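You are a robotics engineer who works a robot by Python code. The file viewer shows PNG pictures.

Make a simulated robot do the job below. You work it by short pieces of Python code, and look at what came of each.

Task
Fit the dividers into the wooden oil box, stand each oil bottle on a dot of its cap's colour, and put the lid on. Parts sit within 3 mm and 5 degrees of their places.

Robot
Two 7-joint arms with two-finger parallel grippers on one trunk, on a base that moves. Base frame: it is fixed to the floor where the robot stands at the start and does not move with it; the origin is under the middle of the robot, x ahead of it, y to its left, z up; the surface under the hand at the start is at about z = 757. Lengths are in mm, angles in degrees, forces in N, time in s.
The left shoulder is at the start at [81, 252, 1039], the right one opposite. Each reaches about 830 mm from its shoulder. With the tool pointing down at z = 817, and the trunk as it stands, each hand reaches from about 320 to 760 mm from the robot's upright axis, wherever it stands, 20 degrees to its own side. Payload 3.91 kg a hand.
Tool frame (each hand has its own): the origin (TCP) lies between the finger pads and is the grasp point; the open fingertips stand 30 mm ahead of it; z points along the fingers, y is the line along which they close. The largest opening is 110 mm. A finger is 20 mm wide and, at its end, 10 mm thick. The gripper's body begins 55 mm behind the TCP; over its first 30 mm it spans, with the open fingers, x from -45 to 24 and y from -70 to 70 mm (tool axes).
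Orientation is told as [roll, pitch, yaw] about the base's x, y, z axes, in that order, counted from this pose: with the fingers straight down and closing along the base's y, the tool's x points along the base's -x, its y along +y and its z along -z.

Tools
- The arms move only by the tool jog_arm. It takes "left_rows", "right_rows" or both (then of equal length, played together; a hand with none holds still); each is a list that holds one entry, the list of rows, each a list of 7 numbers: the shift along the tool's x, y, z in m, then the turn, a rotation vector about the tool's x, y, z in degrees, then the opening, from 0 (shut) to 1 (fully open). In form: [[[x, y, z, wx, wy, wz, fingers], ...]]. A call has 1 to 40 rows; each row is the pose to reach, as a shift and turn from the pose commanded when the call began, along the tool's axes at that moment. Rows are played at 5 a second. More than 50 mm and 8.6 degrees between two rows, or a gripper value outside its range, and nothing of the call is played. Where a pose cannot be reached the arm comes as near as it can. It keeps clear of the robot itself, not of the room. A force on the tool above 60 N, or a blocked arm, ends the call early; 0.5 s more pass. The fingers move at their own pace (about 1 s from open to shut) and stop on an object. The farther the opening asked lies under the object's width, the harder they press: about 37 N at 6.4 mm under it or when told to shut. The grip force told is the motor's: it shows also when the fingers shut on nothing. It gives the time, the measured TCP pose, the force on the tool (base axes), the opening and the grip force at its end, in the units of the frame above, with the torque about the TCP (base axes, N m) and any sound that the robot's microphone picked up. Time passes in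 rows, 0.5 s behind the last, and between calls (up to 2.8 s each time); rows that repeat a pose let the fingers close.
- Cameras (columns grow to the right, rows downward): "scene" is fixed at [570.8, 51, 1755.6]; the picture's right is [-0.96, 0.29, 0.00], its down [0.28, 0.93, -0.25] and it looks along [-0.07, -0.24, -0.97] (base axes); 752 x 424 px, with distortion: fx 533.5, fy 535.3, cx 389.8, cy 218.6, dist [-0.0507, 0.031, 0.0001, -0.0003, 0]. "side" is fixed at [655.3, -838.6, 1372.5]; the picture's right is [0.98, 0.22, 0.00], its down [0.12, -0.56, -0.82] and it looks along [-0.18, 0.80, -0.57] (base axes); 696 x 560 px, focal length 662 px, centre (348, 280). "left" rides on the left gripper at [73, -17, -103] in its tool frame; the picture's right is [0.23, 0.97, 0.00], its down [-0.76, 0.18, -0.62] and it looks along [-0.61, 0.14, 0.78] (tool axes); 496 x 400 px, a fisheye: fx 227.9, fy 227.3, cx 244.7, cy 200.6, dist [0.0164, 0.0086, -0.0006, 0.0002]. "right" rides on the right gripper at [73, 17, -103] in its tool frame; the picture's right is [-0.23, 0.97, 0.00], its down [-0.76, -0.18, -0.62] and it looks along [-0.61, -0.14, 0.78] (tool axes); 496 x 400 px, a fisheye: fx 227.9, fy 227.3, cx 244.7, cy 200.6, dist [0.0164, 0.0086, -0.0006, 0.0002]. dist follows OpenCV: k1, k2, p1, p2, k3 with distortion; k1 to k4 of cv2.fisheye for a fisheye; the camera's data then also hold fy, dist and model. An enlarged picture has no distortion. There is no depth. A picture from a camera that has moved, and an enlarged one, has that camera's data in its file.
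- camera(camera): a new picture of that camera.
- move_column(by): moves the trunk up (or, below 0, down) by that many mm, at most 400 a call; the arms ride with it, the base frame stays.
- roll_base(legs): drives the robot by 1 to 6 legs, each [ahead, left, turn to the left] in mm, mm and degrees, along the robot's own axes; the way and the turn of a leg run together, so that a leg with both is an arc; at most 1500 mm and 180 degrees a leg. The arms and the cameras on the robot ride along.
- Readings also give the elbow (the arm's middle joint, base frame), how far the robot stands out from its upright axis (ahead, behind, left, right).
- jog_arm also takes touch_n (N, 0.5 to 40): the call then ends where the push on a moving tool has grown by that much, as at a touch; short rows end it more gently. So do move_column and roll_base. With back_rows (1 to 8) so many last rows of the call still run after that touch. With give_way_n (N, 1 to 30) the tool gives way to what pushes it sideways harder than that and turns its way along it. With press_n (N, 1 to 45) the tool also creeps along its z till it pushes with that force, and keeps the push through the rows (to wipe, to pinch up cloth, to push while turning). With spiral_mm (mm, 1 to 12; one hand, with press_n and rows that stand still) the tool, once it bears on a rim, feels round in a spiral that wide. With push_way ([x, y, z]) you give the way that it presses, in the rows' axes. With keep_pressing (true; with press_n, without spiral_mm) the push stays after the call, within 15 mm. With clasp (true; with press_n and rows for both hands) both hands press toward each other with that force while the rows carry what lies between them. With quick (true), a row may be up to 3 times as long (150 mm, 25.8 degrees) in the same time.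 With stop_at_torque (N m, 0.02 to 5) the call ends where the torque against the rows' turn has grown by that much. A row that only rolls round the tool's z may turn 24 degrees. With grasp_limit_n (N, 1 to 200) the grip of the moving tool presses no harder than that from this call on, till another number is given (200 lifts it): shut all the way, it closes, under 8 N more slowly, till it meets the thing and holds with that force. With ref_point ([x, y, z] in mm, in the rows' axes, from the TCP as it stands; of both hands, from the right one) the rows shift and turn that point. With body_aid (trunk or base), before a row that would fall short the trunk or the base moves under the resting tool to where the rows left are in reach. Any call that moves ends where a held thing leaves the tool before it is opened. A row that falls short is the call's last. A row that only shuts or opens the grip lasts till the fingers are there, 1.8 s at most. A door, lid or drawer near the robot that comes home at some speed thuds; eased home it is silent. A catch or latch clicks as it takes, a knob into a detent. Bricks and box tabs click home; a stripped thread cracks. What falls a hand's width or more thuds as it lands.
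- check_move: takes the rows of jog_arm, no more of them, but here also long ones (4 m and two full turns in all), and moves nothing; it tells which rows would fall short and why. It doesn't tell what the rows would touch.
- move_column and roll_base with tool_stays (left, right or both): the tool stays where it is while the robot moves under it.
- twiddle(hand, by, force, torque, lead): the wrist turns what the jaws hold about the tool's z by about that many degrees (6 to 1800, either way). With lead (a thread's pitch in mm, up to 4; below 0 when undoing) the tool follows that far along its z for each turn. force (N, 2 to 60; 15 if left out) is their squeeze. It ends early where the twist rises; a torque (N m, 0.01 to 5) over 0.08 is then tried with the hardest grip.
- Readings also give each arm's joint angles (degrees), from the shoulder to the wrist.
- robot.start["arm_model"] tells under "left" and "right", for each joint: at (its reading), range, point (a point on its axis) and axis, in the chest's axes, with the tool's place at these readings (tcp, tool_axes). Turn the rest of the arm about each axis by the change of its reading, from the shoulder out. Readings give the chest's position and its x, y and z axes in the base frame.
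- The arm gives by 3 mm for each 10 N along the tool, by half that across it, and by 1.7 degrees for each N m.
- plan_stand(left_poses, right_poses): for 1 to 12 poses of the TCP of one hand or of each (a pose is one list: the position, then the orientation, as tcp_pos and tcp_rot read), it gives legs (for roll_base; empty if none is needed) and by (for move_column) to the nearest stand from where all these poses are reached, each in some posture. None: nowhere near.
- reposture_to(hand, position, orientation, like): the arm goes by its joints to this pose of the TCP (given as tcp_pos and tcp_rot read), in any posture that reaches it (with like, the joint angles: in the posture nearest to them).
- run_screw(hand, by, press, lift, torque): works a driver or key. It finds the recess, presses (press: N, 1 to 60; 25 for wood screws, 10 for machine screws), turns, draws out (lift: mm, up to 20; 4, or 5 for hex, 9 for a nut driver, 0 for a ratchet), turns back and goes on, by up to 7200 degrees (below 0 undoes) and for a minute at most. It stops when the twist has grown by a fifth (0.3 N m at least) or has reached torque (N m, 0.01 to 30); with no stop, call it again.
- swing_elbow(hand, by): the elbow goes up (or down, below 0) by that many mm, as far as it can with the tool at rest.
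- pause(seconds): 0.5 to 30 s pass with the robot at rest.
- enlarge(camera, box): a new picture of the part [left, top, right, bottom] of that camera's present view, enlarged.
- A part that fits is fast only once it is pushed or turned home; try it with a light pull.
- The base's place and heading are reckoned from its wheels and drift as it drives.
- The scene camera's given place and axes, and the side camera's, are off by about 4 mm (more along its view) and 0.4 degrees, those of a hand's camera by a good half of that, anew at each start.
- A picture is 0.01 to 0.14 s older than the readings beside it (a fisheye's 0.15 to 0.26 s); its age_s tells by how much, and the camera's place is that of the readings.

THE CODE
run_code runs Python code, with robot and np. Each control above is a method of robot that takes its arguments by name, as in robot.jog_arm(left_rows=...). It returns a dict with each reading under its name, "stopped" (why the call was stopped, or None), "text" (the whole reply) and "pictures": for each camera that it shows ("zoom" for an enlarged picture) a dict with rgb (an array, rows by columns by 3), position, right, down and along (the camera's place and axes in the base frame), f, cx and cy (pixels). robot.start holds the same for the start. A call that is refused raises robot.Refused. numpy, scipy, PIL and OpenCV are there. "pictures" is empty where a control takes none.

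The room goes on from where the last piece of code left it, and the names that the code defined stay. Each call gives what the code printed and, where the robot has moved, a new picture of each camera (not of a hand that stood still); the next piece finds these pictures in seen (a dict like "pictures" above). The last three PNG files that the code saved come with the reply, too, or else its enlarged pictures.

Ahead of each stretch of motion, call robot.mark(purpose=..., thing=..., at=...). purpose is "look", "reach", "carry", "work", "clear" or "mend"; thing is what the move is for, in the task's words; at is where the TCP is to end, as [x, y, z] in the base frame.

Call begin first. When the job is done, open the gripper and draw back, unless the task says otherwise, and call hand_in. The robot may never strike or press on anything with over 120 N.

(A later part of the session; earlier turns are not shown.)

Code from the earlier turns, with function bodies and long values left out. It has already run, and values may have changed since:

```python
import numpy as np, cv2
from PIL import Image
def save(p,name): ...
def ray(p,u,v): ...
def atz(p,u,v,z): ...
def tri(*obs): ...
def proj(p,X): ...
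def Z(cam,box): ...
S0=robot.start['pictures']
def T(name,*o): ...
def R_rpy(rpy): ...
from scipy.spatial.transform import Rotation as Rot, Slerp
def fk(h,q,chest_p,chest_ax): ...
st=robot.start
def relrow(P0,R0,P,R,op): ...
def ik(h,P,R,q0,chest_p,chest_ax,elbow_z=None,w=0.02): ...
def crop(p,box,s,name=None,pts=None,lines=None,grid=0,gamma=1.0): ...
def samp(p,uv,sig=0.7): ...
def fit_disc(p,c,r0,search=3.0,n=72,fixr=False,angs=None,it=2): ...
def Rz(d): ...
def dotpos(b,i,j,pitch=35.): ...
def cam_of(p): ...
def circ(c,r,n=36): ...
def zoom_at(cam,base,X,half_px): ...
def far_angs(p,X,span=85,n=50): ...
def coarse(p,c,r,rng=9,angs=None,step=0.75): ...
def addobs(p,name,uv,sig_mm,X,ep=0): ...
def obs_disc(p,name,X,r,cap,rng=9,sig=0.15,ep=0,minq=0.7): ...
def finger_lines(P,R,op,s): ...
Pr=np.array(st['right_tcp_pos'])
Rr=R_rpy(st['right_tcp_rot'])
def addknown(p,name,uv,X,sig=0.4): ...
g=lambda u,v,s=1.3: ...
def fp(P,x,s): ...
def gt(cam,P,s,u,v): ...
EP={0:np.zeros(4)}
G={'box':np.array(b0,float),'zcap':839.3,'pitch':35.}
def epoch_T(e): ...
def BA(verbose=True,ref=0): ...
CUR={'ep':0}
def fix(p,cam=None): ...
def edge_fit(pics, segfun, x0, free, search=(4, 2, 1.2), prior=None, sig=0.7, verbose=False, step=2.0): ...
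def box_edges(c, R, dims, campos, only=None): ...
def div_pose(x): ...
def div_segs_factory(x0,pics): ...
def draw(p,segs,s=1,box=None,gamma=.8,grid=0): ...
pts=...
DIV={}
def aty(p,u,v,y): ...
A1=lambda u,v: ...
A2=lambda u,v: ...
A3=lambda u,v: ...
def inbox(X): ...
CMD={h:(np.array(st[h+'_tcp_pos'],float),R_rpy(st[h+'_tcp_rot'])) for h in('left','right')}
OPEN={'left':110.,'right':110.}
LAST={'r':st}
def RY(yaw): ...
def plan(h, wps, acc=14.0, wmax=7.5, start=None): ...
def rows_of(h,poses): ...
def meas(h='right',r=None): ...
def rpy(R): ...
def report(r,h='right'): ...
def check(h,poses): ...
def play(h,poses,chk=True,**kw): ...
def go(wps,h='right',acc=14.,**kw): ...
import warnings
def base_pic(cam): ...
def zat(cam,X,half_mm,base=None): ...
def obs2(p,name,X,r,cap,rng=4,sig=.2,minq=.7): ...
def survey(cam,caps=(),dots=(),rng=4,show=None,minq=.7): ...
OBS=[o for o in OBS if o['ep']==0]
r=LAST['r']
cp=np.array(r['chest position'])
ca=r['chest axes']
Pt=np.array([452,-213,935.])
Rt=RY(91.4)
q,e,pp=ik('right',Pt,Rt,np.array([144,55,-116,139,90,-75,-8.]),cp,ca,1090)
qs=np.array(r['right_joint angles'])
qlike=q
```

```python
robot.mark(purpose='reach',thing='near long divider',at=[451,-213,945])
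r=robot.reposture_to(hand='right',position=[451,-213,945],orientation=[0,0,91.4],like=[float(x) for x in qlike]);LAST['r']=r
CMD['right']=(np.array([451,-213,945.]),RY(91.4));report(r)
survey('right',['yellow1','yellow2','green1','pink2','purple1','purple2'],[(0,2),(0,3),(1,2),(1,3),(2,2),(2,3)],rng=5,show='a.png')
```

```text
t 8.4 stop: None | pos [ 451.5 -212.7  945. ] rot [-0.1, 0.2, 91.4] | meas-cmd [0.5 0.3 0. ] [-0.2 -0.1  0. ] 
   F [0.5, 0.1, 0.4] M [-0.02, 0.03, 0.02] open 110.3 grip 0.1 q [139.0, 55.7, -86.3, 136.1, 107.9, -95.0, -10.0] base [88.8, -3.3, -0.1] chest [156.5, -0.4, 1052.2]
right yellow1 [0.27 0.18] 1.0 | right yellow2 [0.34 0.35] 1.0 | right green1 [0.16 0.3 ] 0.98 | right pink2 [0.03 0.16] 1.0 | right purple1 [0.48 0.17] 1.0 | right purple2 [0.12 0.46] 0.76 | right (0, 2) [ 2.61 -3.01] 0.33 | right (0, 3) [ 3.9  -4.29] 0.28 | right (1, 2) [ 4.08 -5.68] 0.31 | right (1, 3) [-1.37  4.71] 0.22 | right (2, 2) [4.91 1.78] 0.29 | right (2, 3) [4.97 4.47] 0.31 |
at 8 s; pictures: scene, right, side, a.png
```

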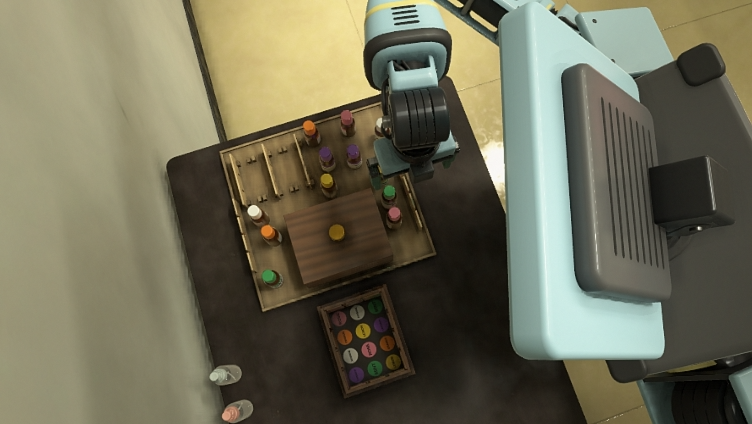

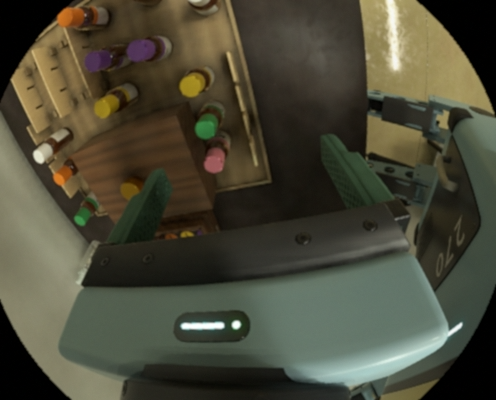

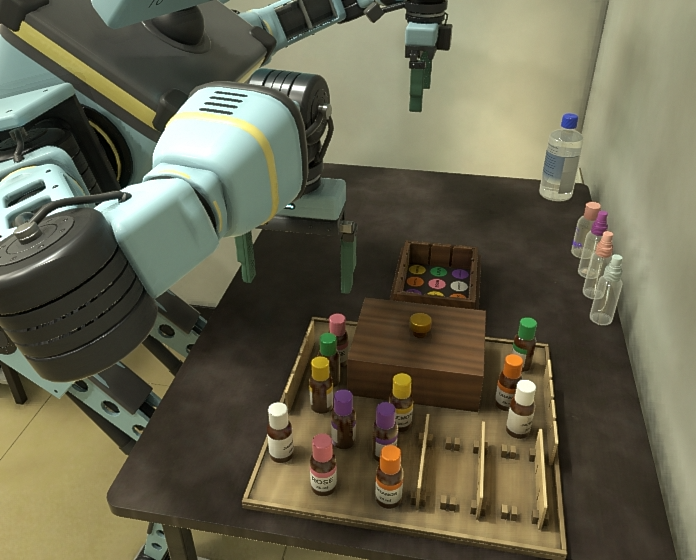

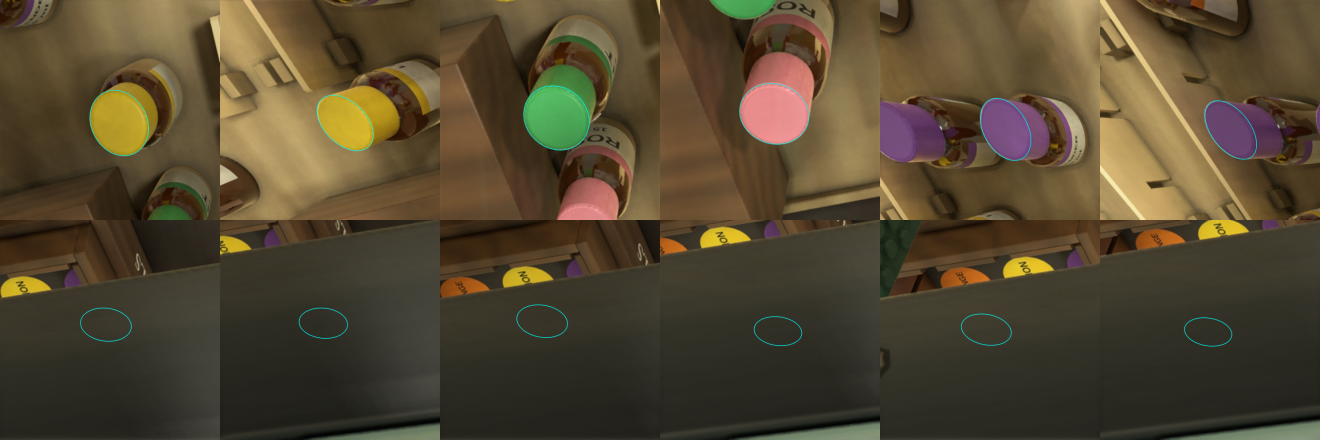

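```python
def fit_div(k,cams=('right',),free=(0,1,3),x0=None,show='a.png',search=(1.5,1,.6),half=95,prior=None):
    x0=np.array(DIV[k] if x0 is None else x0);c=div_pose(x0)[0]
    pics=[fix(zat(cam,c,half)) for cam in cams];fn=div_segs_factory(x0,pics)
    x,q,sd=edge_fit(pics,fn,x0,list(free),search=search,prior=prior or [3]*len(free),verbose=True)
    print(k,x,q,sd,'delta',x-x0)
    if show: Image.fromarray(np.hstack([cv2.resize(im,None,fx=900/im.shape[0],fy=900/im.shape[0]) for im in [draw(p,fn(x,p),2) for p in pics]])).save(show)
    return x
x=fit_div('L2',half=80)
p=zat('right',DIV['L2'][:3],40);_=crop(p,[0,0,496,496],2,'b.png',gamma=.7)
```

```text
0 [(0, 3, 0.09), (1, 3, -0.07), (2, 3, -0.15), (3, 67, -0.0), (4, 67, 0.08), (5, 70, -0.09), (6, 18, -0.04), (7, 14, -0.15), (8, 18, 0.07)]
L2 [ 450.5  -213.2   802.9     1.53  141.45    3.     36.6    -0.29] 0.94 [0.02 0.03 0.03] delta [0.39 0.41 0.   0.13 0.   0.   0.   0.  ]
at 8 s; pictures: a.png, b.png
```

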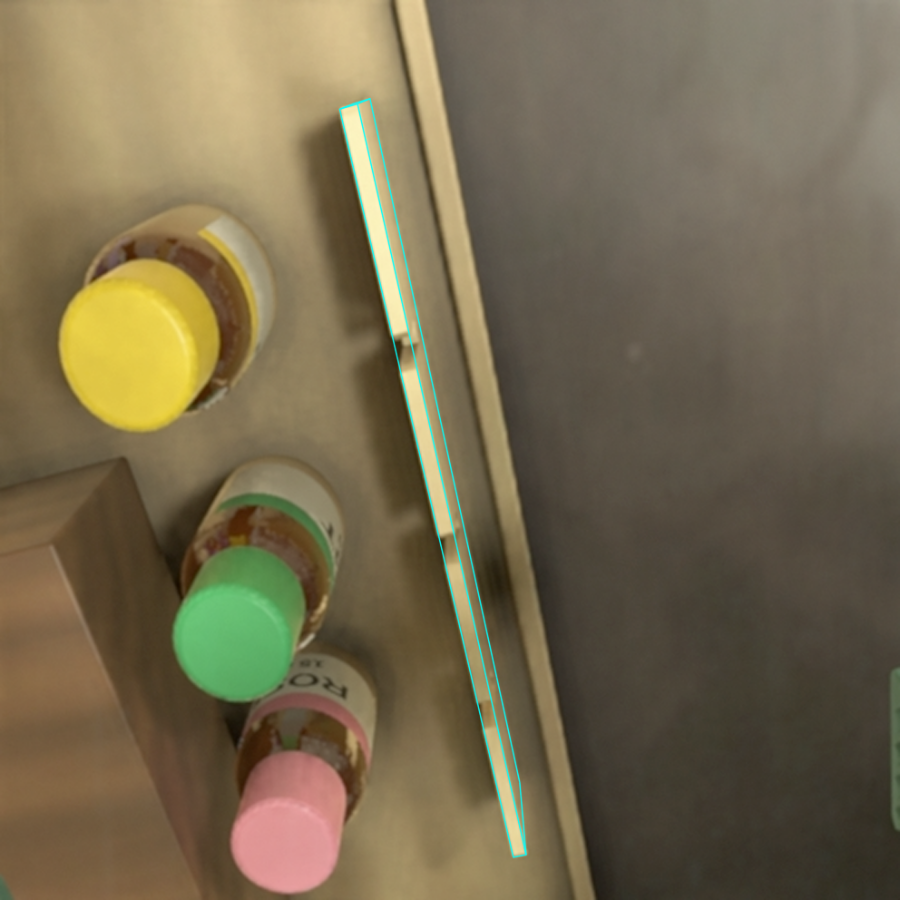

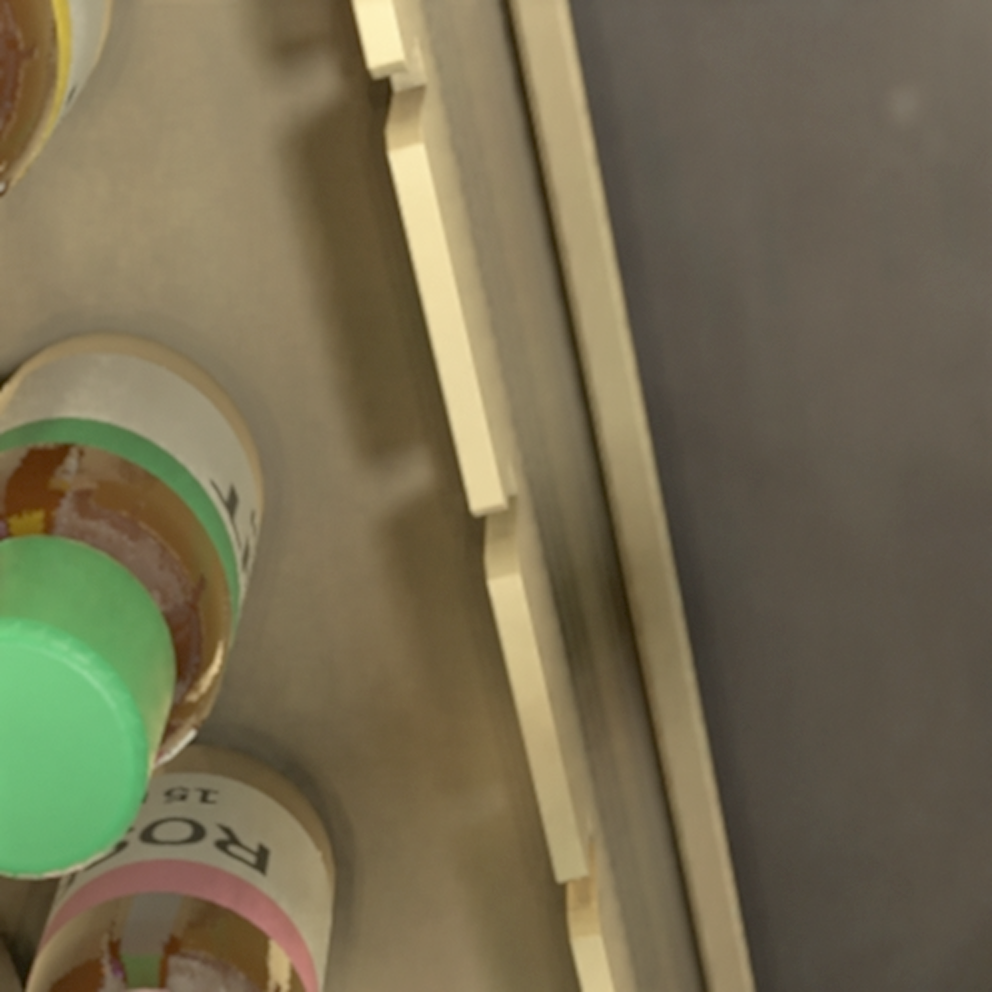

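```python
DIV['L2']=x
gx,gy=450.4,-213.2
robot.mark(purpose='reach',thing='near long divider',at=[gx,gy,814])
ps=plan('right',[dict(p=[gx,gy,878],yaw=91.5,v=11),dict(p=[gx,gy,814],v=22)],acc=8)
ps=[(P,R,13.) for P,R,o in ps];print([round(p[0][2]) for p in ps])
r=play('right',ps)
x=fit_div('L2',half=110,free=(0,1,2,3))
```

```text
[941, 932, 921, 911, 900, 890, 879, 866, 846, 828, 818, 814]
t 11.3 stop: None | pos [ 450.3 -214.4  813.3] rot [0.0, 0.2, 91.3] | meas-cmd [-0.1 -1.2 -0.7] [-0.2 -0.  -0.2] 
   F [-0.2, -1.2, 0.6] M [-0.02, -0.02, 0.01] open 12.8 grip 0.0 q [123.0, 56.3, -98.8, 138.7, 82.9, -84.2, -8.6] base [88.8, -3.3, -0.1] chest [156.8, 0.3, 1056.1]
0 [(0, 2, 0.33), (1, 3, -0.26), (2, 2, 0.24), (3, 50, 0.0), (4, 51, 0.04), (5, 57, -0.03), (6, 17, -0.08), (7, 2, -0.44), (8, 18, 0.04)]
L2 [ 449.55 -213.12  806.26    1.62  141.45    3.     36.6    -0.29] 0.91 [0.05 0.04 0.26 0.05] delta [-0.96  0.08  3.36  0.1   0.    0.    0.    0.  ]
at 11 s; pictures: scene, right, side, a.png
```

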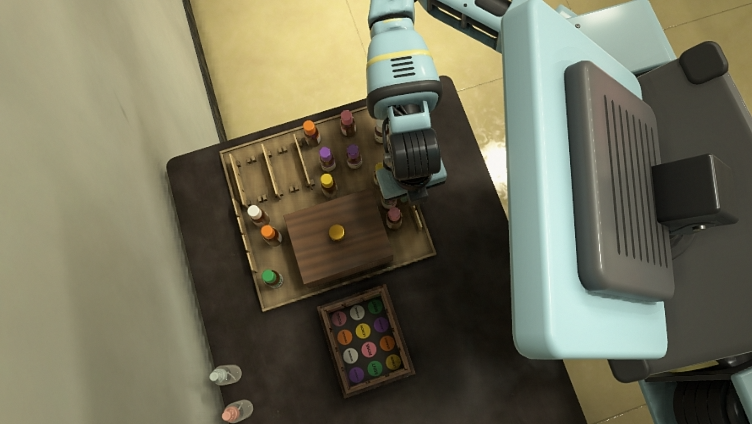

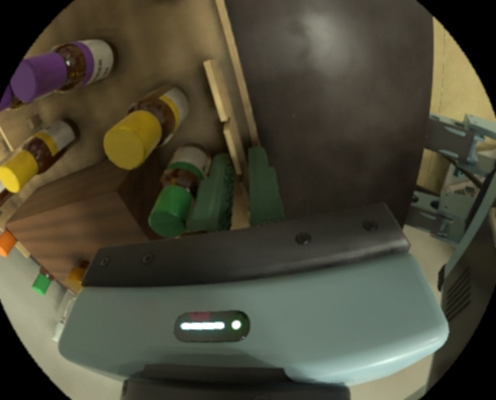

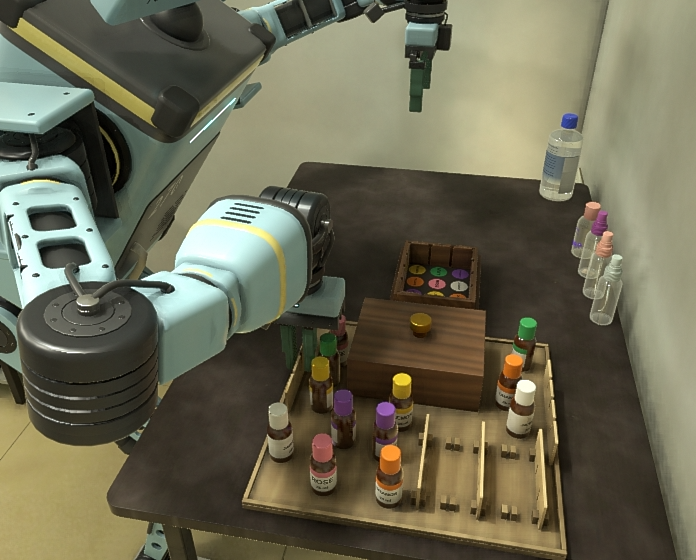

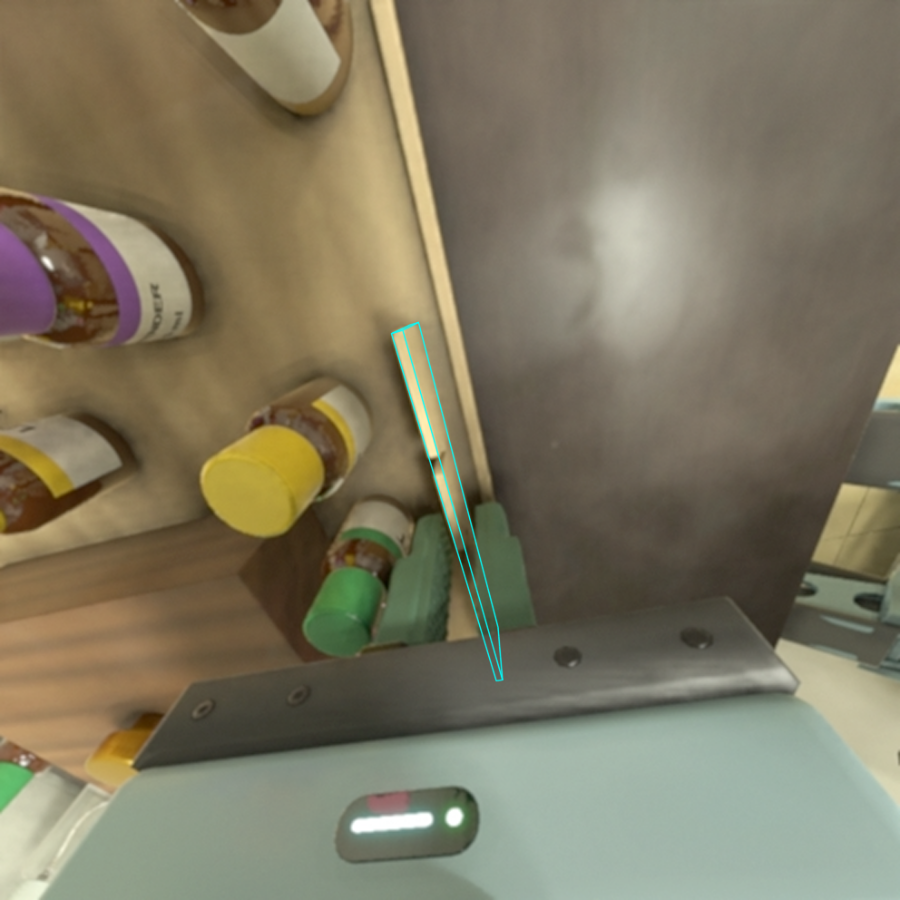

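```python
def boxpt(x,y,z): b=G['box'];return np.array([b[0],b[1],0])+Rz(b[3])@np.array([x,y,z])
def grip(op,n=1,h='right',**kw):
    P,R=CMD[h];return [(P,R,op)]*n
robot.mark(purpose='reach',thing='near long divider',at=[gx,gy,814])
r=play('right',grip(0,2),chk=False)
if 0.5<r['right_opening']<4.5:
    T_=boxpt(-17.45,0,862);T_[1]-=0.5
    robot.mark(purpose='carry',thing='near long divider',at=T_.round(1).tolist())
    r=go([dict(p=[gx,gy,918],r=22,v=35),dict(p=[T_[0],T_[1],918],yaw=90+G['box'][3],r=30),dict(p=T_,v=25)],acc=10)
```

```text
t 12.0 stop: None | pos [ 450.3 -214.4  813.2] rot [0.0, 0.2, 91.3] | meas-cmd [-0.1 -1.2 -0.8] [-0.2 -0.  -0.2] 
   F [0.1, 0.0, 0.3] M [0.02, -0.01, -0.03] open 2.4 grip 36.7 q [122.9, 56.3, -98.8, 138.7, 82.9, -84.2, -8.6] base [88.8, -3.3, -0.1] chest [156.8, 0.3, 1056.1]
t 15.3 stop: None | pos [585.9  20.4 860.7] rot [0.0, 0.2, 91.3] | meas-cmd [-1.23  1.06 -1.3 ] [-0.2  -0.   -0.18] 
   F [0.7, 0.2, -0.4] M [0.01, -0.02, -0.01] open 2.4 grip 37.0 q [129.3, 9.3, -94.8, 90.0, 95.6, -86.2, -11.0] base [88.8, -3.3, -0.1] chest [158.3, 1.0, 1051.4]
at 15 s; pictures: scene, right, side
```

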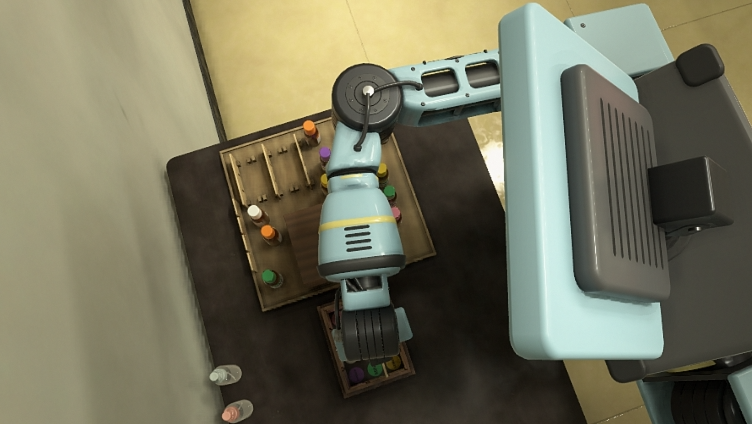

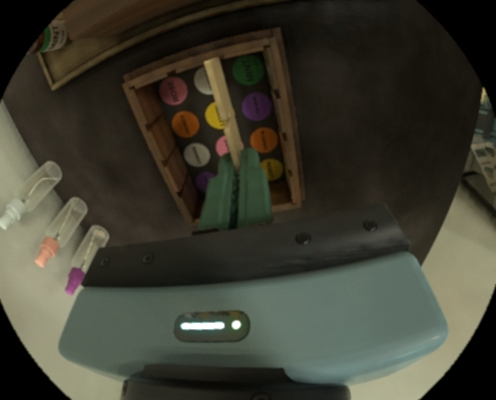

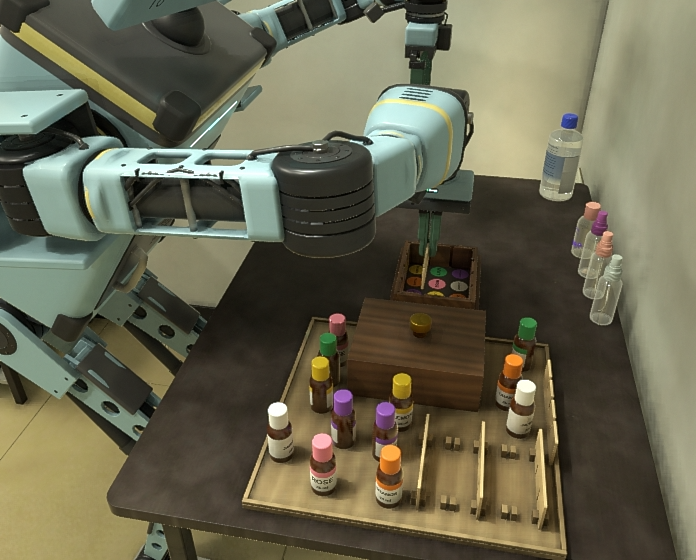

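```python
ZT=805.1
def box_rim(b,inner=True,outer=True):
    S=[]
    for (hx,hy),on in(((53.85,71.2),inner),((58.65,76.1),outer)):
        if not on: continue
        c=[[-hx,-hy],[hx,-hy],[hx,hy],[-hx,hy]]
        for i in range(4): S.append([np.array([b[0],b[1],b[2]-G['box'][2]])+Rz(b[3])@np.array([*c[k%4],ZT]) for k in(i,i+1)])
    return S
def held_div(x0,Pg,Rg,Pn,Rn):
    x=np.array(x0,float);dR=Rn@Rg.T;x[:3]=Pn+dR@(x[:3]-Pg);x[3]+=np.degrees(np.arctan2(dR[1,0],dR[0,0]));return x
Pg,Rg=np.array([450.3,-214.4,813.2]),R_rpy([0,.2,91.3]);Pn,Rn=meas()
xd=held_div(DIV['L2'],Pg,Rg,Pn,Rn);xd[7]=0;print(xd,inbox(xd[:3]))
def allsegs(x,p): return [v[:2] for v in box_edges(*div_pose(x),p['position']).values() if v[2]]
pr=fix(zat('right',boxpt(-17.45,-62,815),36));pr2=fix(zat('right',boxpt(0,0,800),110));pd=fix(zat('side',boxpt(-10,0,815),80));pl=fix(zat('left',boxpt(-10,10,815),90));psn=fix(zat('scene',boxpt(-10,50,815),100))
Image.fromarray(np.hstack([draw(p,allsegs(xd,p)+box_rim(G['box']),1.5,gamma=.6) for p in(pr,pr2)])).save('a.png')
Image.fromarray(np.hstack([cv2.resize(im,None,fx=744/im.shape[0],fy=744/im.shape[0]) for im in [draw(p,allsegs(xd,p)+box_rim(G['box']),1.5,gamma=.6) for p in(pd,pl)]])).save('b.png')
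Image.fromarray(draw(psn,allsegs(xd,psn)+box_rim(G['box']),1.5,gamma=.6)).save('c.png')
```

```text
[586.1   21.6  850.4    1.53 141.45   3.    36.6    0.  ] [-18.43   1.78 850.4 ]
at 15 s; pictures: a.png, b.png, c.png
```

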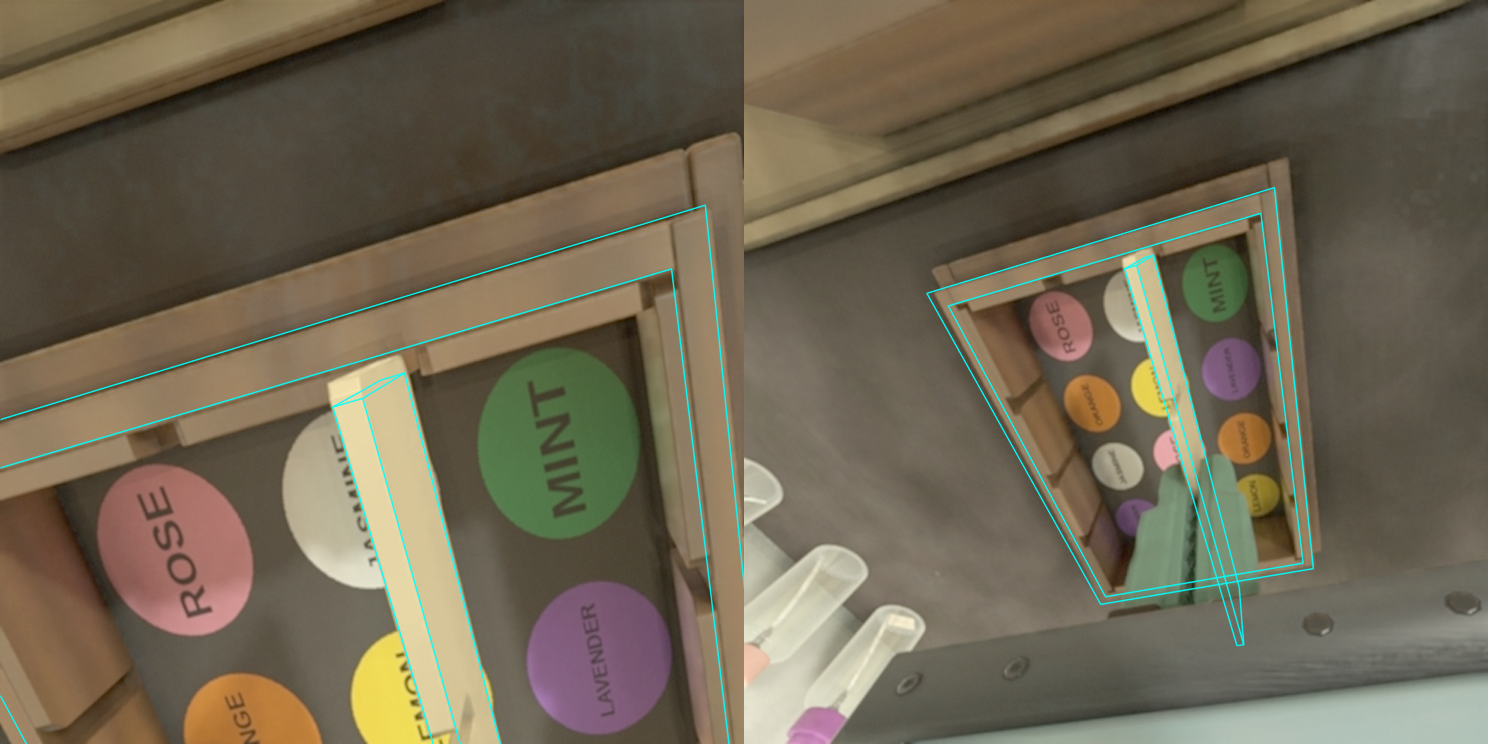

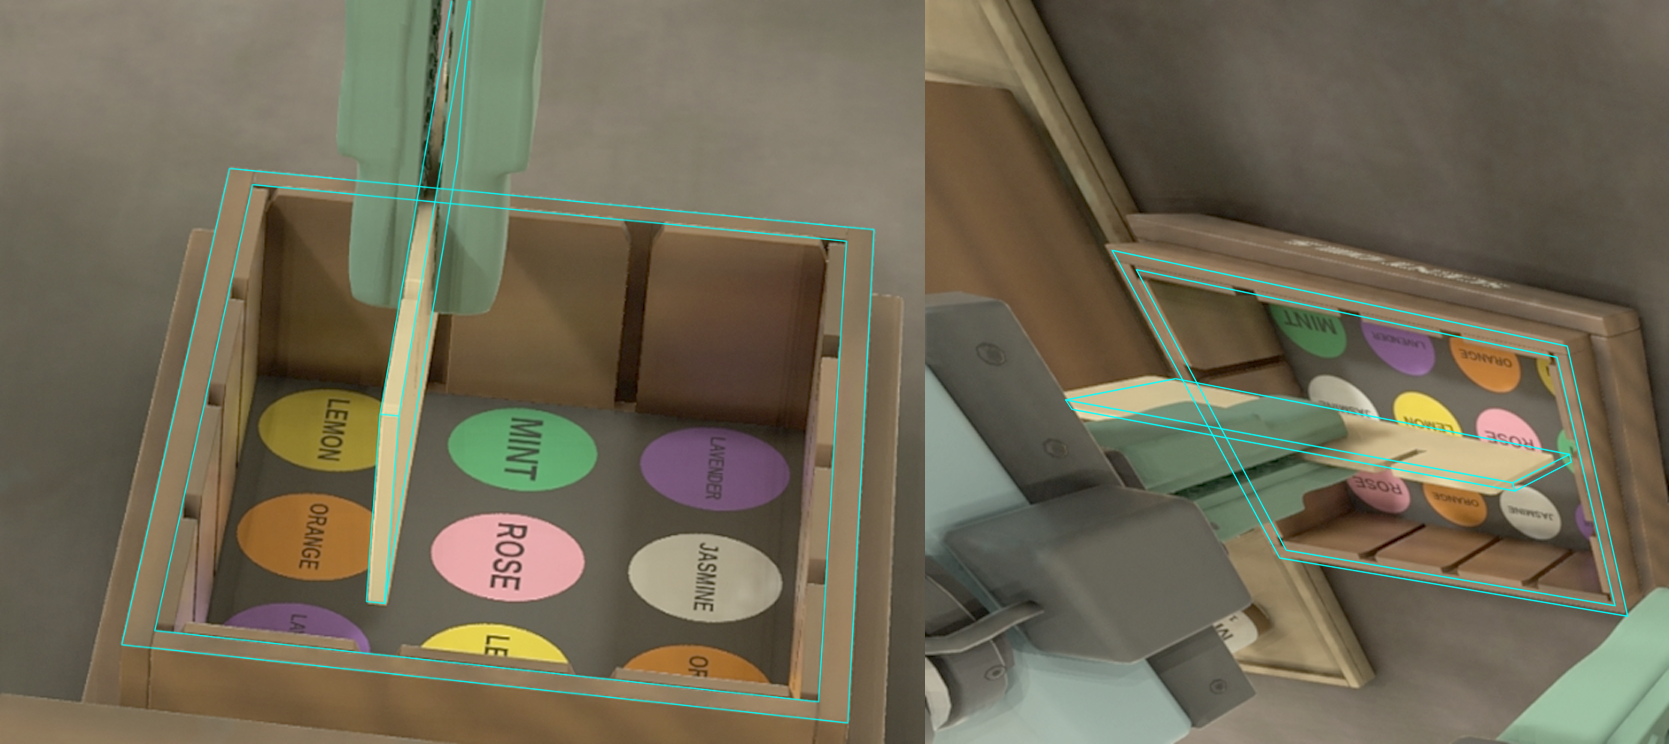

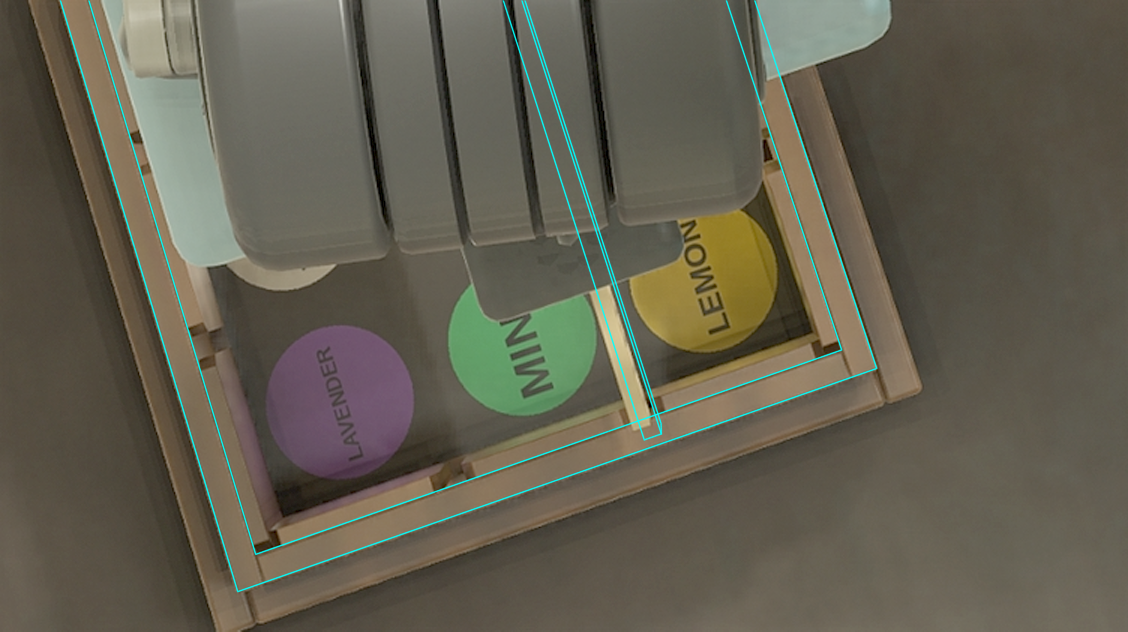

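```python
def hidden(cam,X,occ):
    X=np.atleast_2d(X);hid=np.zeros(len(X),bool)
    for c,R,d in occ:
        o=R.T@(np.array(cam)-c);E=(X-c)@R;D=E-o;D[abs(D)<1e-9]=1e-9;h=np.array(d)/2
        t1=(-h-o)/D;t2=(h-o)/D;tn=np.minimum(t1,t2).max(1);tf=np.maximum(t1,t2).min(1)
        hid|=(tn<tf)&(tn<1)&(tn>0)
    return hid
def hand_occ(P,R,op,m=1.5,cam=None):
    o=[]
    for s in(-1,1):
        o.append((P+R@[0,s*(op/2+5+m/2),15],R,[20+2*m,10+m,30+2*m]));o.append((P+R@[0,s*(op/2+8+m/2),-25],R,[21+2*m,16+m,56+2*m]))
    o.append((P+R@[-10,0,-75],R,[76,146,44]))
    if cam!='right':
        o.append((P+R@[0,0,-150],R,[100,100,150]));o.append((P+R@[-50,0,-85],R,[40,50,60]))
    return o
def box_occ(b):
    R=Rz(b[3]);c=np.array([b[0],b[1],0]);o=[]
    for s in(-1,1):
        o.append((c+R@[s*54.7,0,781],R,[7.3,151.6,47.6]));o.append((c+R@[0,s*72.2,781],R,[116.7,7.3,47.6]))
    return o
def chop(segs,cam,occ,step=3.):
    out=[]
    for i,(A,B) in enumerate(segs):
        A=np.array(A);B=np.array(B);n=max(1,int(np.linalg.norm(B-A)/step));t=np.linspace(0,1,n+1)
        h=hidden(cam,A+(B-A)*t[:,None],occ);v=~(h[:-1]|h[1:]);j=0
        while j<n:
            if v[j]:
                k=j
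                while k<n and v[k]: k+=1
                out.append((i,t[j],t[k]));j=k
            else: j+=1
    return out
def fit_rigid(pics,local,pose0,occf,free=range(6),prior=(3,3,3,2,2,2),search=(2.5,1.2,.6),vis=None,step=2.0,verbose=False):
    # local: list of (A,B) in the body's axes; pose0=(c,R); increments: shift (base), rotvec (base, deg) about c
    c0,R0=pose0;L=np.array(local,float);keep={}
    for p in pics:
        S=L@R0.T+c0;k=chop(S,p['position'],occf(p))
        if vis is not None:
            vv=vis(p);k=[e for e in k if vv[e[0]]]
        keep[id(p)]=np.array([[L[i,0]+(L[i,1]-L[i,0])*a,L[i,0]+(L[i,1]-L[i,0])*b] for i,a,b in k])
    pics=[p for p in pics if len(keep[id(p)])]
    pose=lambda x:(c0+x[:3],Rot.from_rotvec(np.radians(x[3:6])).as_matrix()@R0)
    def fn(x,p):
        c,R=pose(x);return keep[id(p)]@R.T+c
    free=list(free)
    x,q,sd=edge_fit(pics,fn,np.zeros(6),free,search=search,prior=np.array(prior,float)[free],step=step,verbose=verbose)
    return pose(x),x,q,sd,(lambda p:fn(x,p) if id(p) in keep and len(keep[id(p)]) else [])
def box_local(dots=True):
    S=[]
    for hx,hy in((53.85,71.2),(58.65,76.1)):
        c=[[-hx,-hy],[hx,-hy],[hx,hy],[-hx,hy]]
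        for i in range(4): S.append([[*c[k%4],0] for k in(i,i+1)])
    if dots:
        for i in range(3):
            for j in range(4):
                C=circ([(i-1)*G['pitch'],(j-1.5)*G['pitch'],G['box'][2]-ZT],13.55,20);S+=[[a,b] for a,b in zip(C[:-1],C[1:])]
    return S
def box_pose(): b=G['box'];return np.array([b[0],b[1],ZT]),Rz(b[3])
def recam(p,x,c0):  # move the camera so that the box stays put
    dR=Rot.from_rotvec(np.radians(x[3:6])).as_matrix();q=dict(p)
    q['position']=dR.T@(p['position']-c0-x[:3])+c0
    for k in('right','down','along'): q[k]=dR.T@p[k]
    return q
DH=36.6
def div_local(Ln,slots=(),up=True):
    e=box_edges(np.zeros(3),np.eye(3),[3,Ln,DH],[0,0,0]);return list(e.keys()),[v[:2] for v in e.values()]
def div_vis(keys,pose,Ln):
    return lambda p:[box_edges(pose[0],pose[1],[3,Ln,DH],p['position'])[k][2] for k in keys]
def tile(ims,h=740): return np.hstack([cv2.resize(im,(int(im.shape[1]*h/im.shape[0]),h),interpolation=cv2.INTER_AREA) for im in ims])
pose_d=(xd[:3]-[0,0,DH/2]+[0,-1.7,0],Rz(xd[3]))
occ_d=[(pose_d[0],pose_d[1],[6,145,40])]
cams={}
for nm,p in(('pr',pr),('pr2',pr2),('pd',pd),('pl',pl),('psn',psn)):
    po,x,q,sd,fn=fit_rigid([p],box_local(),box_pose(),lambda p:hand_occ(Pn,Rn,3,cam=p['cam'])+box_occ(G['box'])+occ_d,prior=(1,1,.5,.15,.15,.2),search=(1.6,.8,.5))
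    print(nm,x,q,sd);cams[nm]=recam(p,x,box_pose()[0])
keys,loc=div_local(141.45)
P_=[cams[k] for k in('pr','pd','pl','psn')]
po,x,q,sd,fn=fit_rigid(P_,loc,pose_d,lambda p:hand_occ(Pn,Rn,3,cam=p['cam']),vis=div_vis(keys,pose_d,141.45),search=(1.4,.8,.5),step=1.5,verbose=True)
print(x,q,sd);print('centre in box',inbox(po[0]),'rot',np.degrees(Rot.from_matrix(Rz(-G['box'][3])@po[1]).as_rotvec()))
for s in(-1,1): print('bottom corner',inbox(po[0]+po[1]@[0,s*70.72,-DH/2]))
Image.fromarray(tile([draw(p,list(fn(p))+box_rim(G['box']),1.5,gamma=.6) for p in P_[:2]])).save('a.png')
Image.fromarray(tile([draw(p,list(fn(p))+box_rim(G['box']),1.5,gamma=.6) for p in P_[2:]],640)).save('b.png')
```

```text
pr [-0.73  0.32 -2.63  0.    0.35  0.04] 0.98 [0.05 0.02 0.1  0.05 0.08 0.03]
pr2 [-0.88  0.29 -2.72 -0.13 -0.06  0.03] 0.83 [0.03 0.02 0.05 0.04 0.05 0.02]
pd [ 0.07 -2.35  1.55 -0.04  0.02  0.01] 0.94 [0.02 0.22 0.15 0.01 0.02 0.02]
pl [-1.82 -0.78  0.51 -0.1   0.11 -0.02] 0.87 [0.05 0.08 0.12 0.02 0.03 0.02]
psn [ 0.08  0.01  2.35 -0.01  0.06  0.03] 1.0 [0.09 0.05 0.78 0.1  0.18 0.06]
0 [(0, 3, 0.21), (1, 2, -0.27), (2, 32, 0.11), (3, 24, -0.21), (4, 23, -0.26), (5, 21, -0.24), (6, 24, 0.02)]
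1 [(0, 3, -0.06), (1, 3, -0.43), (2, 66, 0.02), (3, 54, -0.05), (4, 38, 0.13), (5, 24, -0.06), (6, 22, 0.14)]
2 [(0, 3, -0.36), (1, 2, 0.16), (2, 30, 0.03), (3, 28, 0.05), (4, 36, 0.06), (5, 22, 0.09), (6, 23, 0.02)]
[ 0.96 -0.5   0.83 -0.55 -0.31 -0.45] 0.88 [0.02 0.04 0.08 0.08 0.05 0.02]
centre in box [-17.53  -0.44 832.93] rot [-0.55 -0.29 -0.4 ]
bottom corner [-17.93 -71.33 815.31]
bottom corner [-16.93  70.1  813.95]
at 15 s; pictures: a.png, b.png
```

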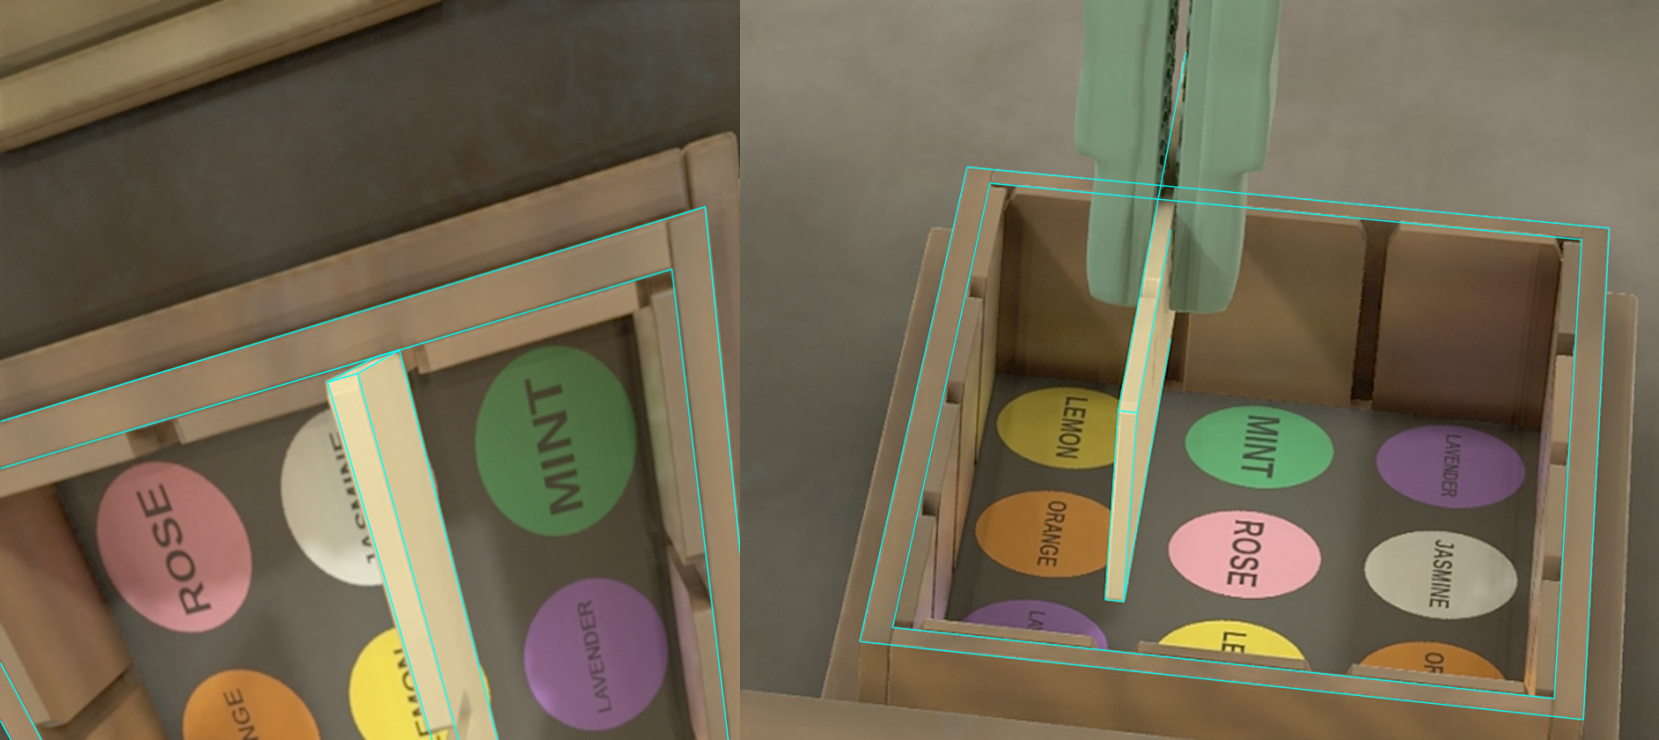

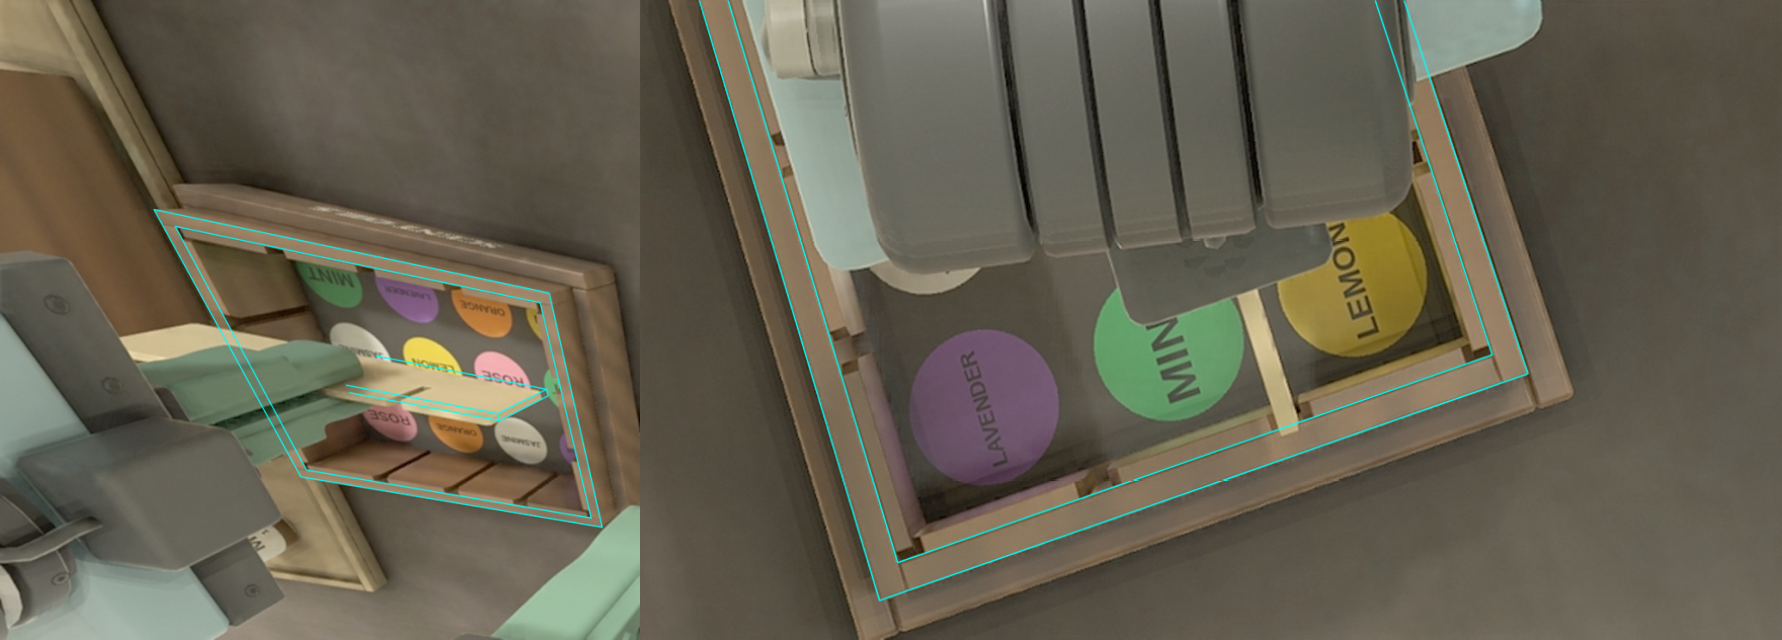

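```python
print('scene check',inbox(atz(cams['psn'],641/1.5,428/1.5,850.6)))
def corrected(po,target_c,target_R,ref_local,gain=1.0,h='right'):
    # hand pose that takes the held thing (pose po) to target; ref_local: point of the thing that is matched
    P,R=CMD[h];w=Rot.from_matrix(target_R@po[1].T).as_rotvec()*gain;dR=Rot.from_rotvec(w).as_matrix()
    a=po[0]+po[1]@ref_local;b=target_c+target_R@ref_local
    return b+dR@(P-a),dR@R
Pe,Re=corrected(po,boxpt(-17.45,0,765.5+DH/2),Rz(G['box'][3]),np.array([0,0,-DH/2]),gain=.85)
print(Pe,rpy(Re))
def insert_rows(Pe,Re,op,z_align,over=0.6,step=5.):
    P,R=CMD['right'];ps=[(np.array([(P[0]+Pe[0])/2,(P[1]+Pe[1])/2,(P[2]*.65+z_align*.35)]),Slerp([0,1],Rot.from_matrix([R,Re]))(.6).as_matrix(),op),(np.array([Pe[0],Pe[1],z_align]),Re,op)]
    zs=np.arange(z_align-3,Pe[2]+3,-step).tolist()+[Pe[2]+1.2,Pe[2]-over]
    return ps+[(np.array([Pe[0],Pe[1],z]),Re,op) for z in zs]
robot.mark(purpose='carry',thing='near long divider into its grooves',at=Pe.round(1).tolist())
r=play('right',insert_rows(Pe,Re,0,857),touch_n=4)
```

```text
scene check [-17.34  70.56 850.6 ]
[587.32  19.58 812.87] [ 0.25 -0.47 91.83]
t 18.1 stop: None | pos [586.5  21.1 813.3] rot [0.3, -0.4, 91.7] | meas-cmd [-0.82  1.52  1.03] [-0.07  0.05 -0.13] 
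   F [-0.9, 1.5, 2.2] M [-0.19, 0.05, -0.04] open 2.4 grip 37.1 q [123.7, 9.1, -97.7, 89.1, 90.9, -82.1, -11.8] base [88.8, -3.3, -0.1] chest [155.6, 0.3, 1056.5]
at 18 s; pictures: scene, right, side
```

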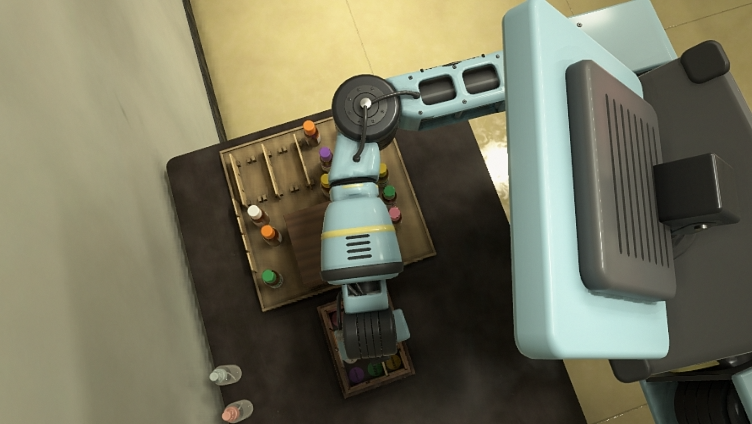

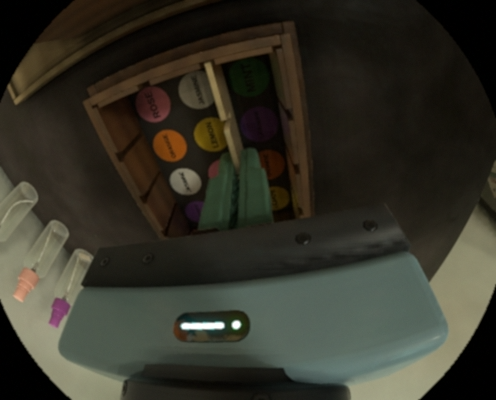

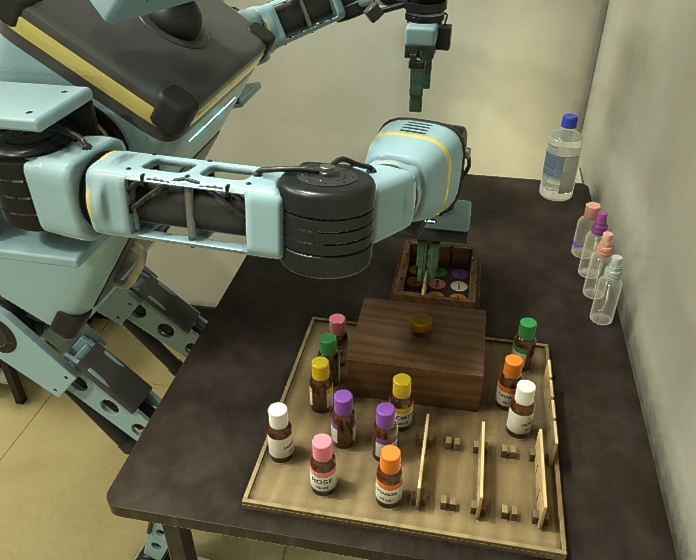

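```python
def cam_in_tool(p,P,R):
    return R.T@(p['position']-P),R.T@np.array([p['right'],p['down'],p['along']]).T
print(cam_in_tool(S0['right'],Pr,Rr));print(cam_in_tool(pr['raw'],Pn,Rn));b=base_pic('right');print(cam_in_tool(b,*meas()))
def box_views(specs,occ_extra=(),op=3,verbose=True):
    Pn,Rn=CMD['right'];out=[]
    for cam,X,half in specs:
        p=fix(zat(cam,X,half))
        po,x,q,sd,fn=fit_rigid([p],box_local(),box_pose(),lambda p:hand_occ(Pn,Rn,op,cam=p['cam'])+box_occ(G['box'])+list(occ_extra),prior=(1,1,1 if cam in('left','right') else .05,.15,.15,.3),search=(2,1,.5))
        if verbose: print(cam,x,q)
        out.append(recam(p,x,box_pose()[0]))
    return out
pose_d=(boxpt(-17.45,0,765.5+DH/2),Rz(G['box'][3]))
V=box_views([('right',boxpt(-10,-50,800),60),('side',boxpt(0,0,795),80),('left',boxpt(0,0,795),90),('scene',boxpt(-10,50,800),100)],[(pose_d[0],pose_d[1],[5,143,38])])
Pn,Rn=CMD['right']
po,x,q,sd,fn=fit_rigid(V[:3],loc,pose_d,lambda p:hand_occ(Pn,Rn,3,cam=p['cam'])+box_occ(G['box']),vis=div_vis(keys,pose_d,141.45),search=(1.4,.8,.5),step=1.5)
print(x,q,sd)
Image.fromarray(tile([draw(p,list(fn(p))+box_rim(G['box']),1.5,gamma=.6) for p in V[:2]])).save('a.png')
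Image.fromarray(tile([draw(p,list(fn(p))+box_rim(G['box']),1.5,gamma=.6) for p in V[2:]],640)).save('b.png')
```

```text
(array([  72.8,   16.6, -101.2]), array([[-0.23, -0.76, -0.61],
       [ 0.97, -0.18, -0.14],
       [-0.  , -0.62,  0.78]]))
(array([  73.1 ,   16.75, -103.55]), array([[-0.23, -0.76, -0.61],
       [ 0.97, -0.18, -0.14],
       [ 0.  , -0.62,  0.78]]))
(array([  73.04,   16.53, -102.93]), array([[-0.23, -0.76, -0.61],
       [ 0.97, -0.18, -0.14],
       [-0.  , -0.62,  0.78]]))
right [-0.2   0.67 -0.63 -0.28 -0.08 -0.13] 0.88
side [ 0.02 -2.01  1.33 -0.04  0.04  0.12] 0.95
left [-0.02  0.82  0.67 -0.05 -0.6   0.02] 0.86
scene [ 0.03  0.12  0.02 -0.02  0.11  0.05] 0.97
[-0.11  0.07  1.2  -0.62  0.95 -0.06] 0.97 [0.1  4.   0.13 0.17 0.07 0.03]
at 18 s; pictures: a.png, b.png
```

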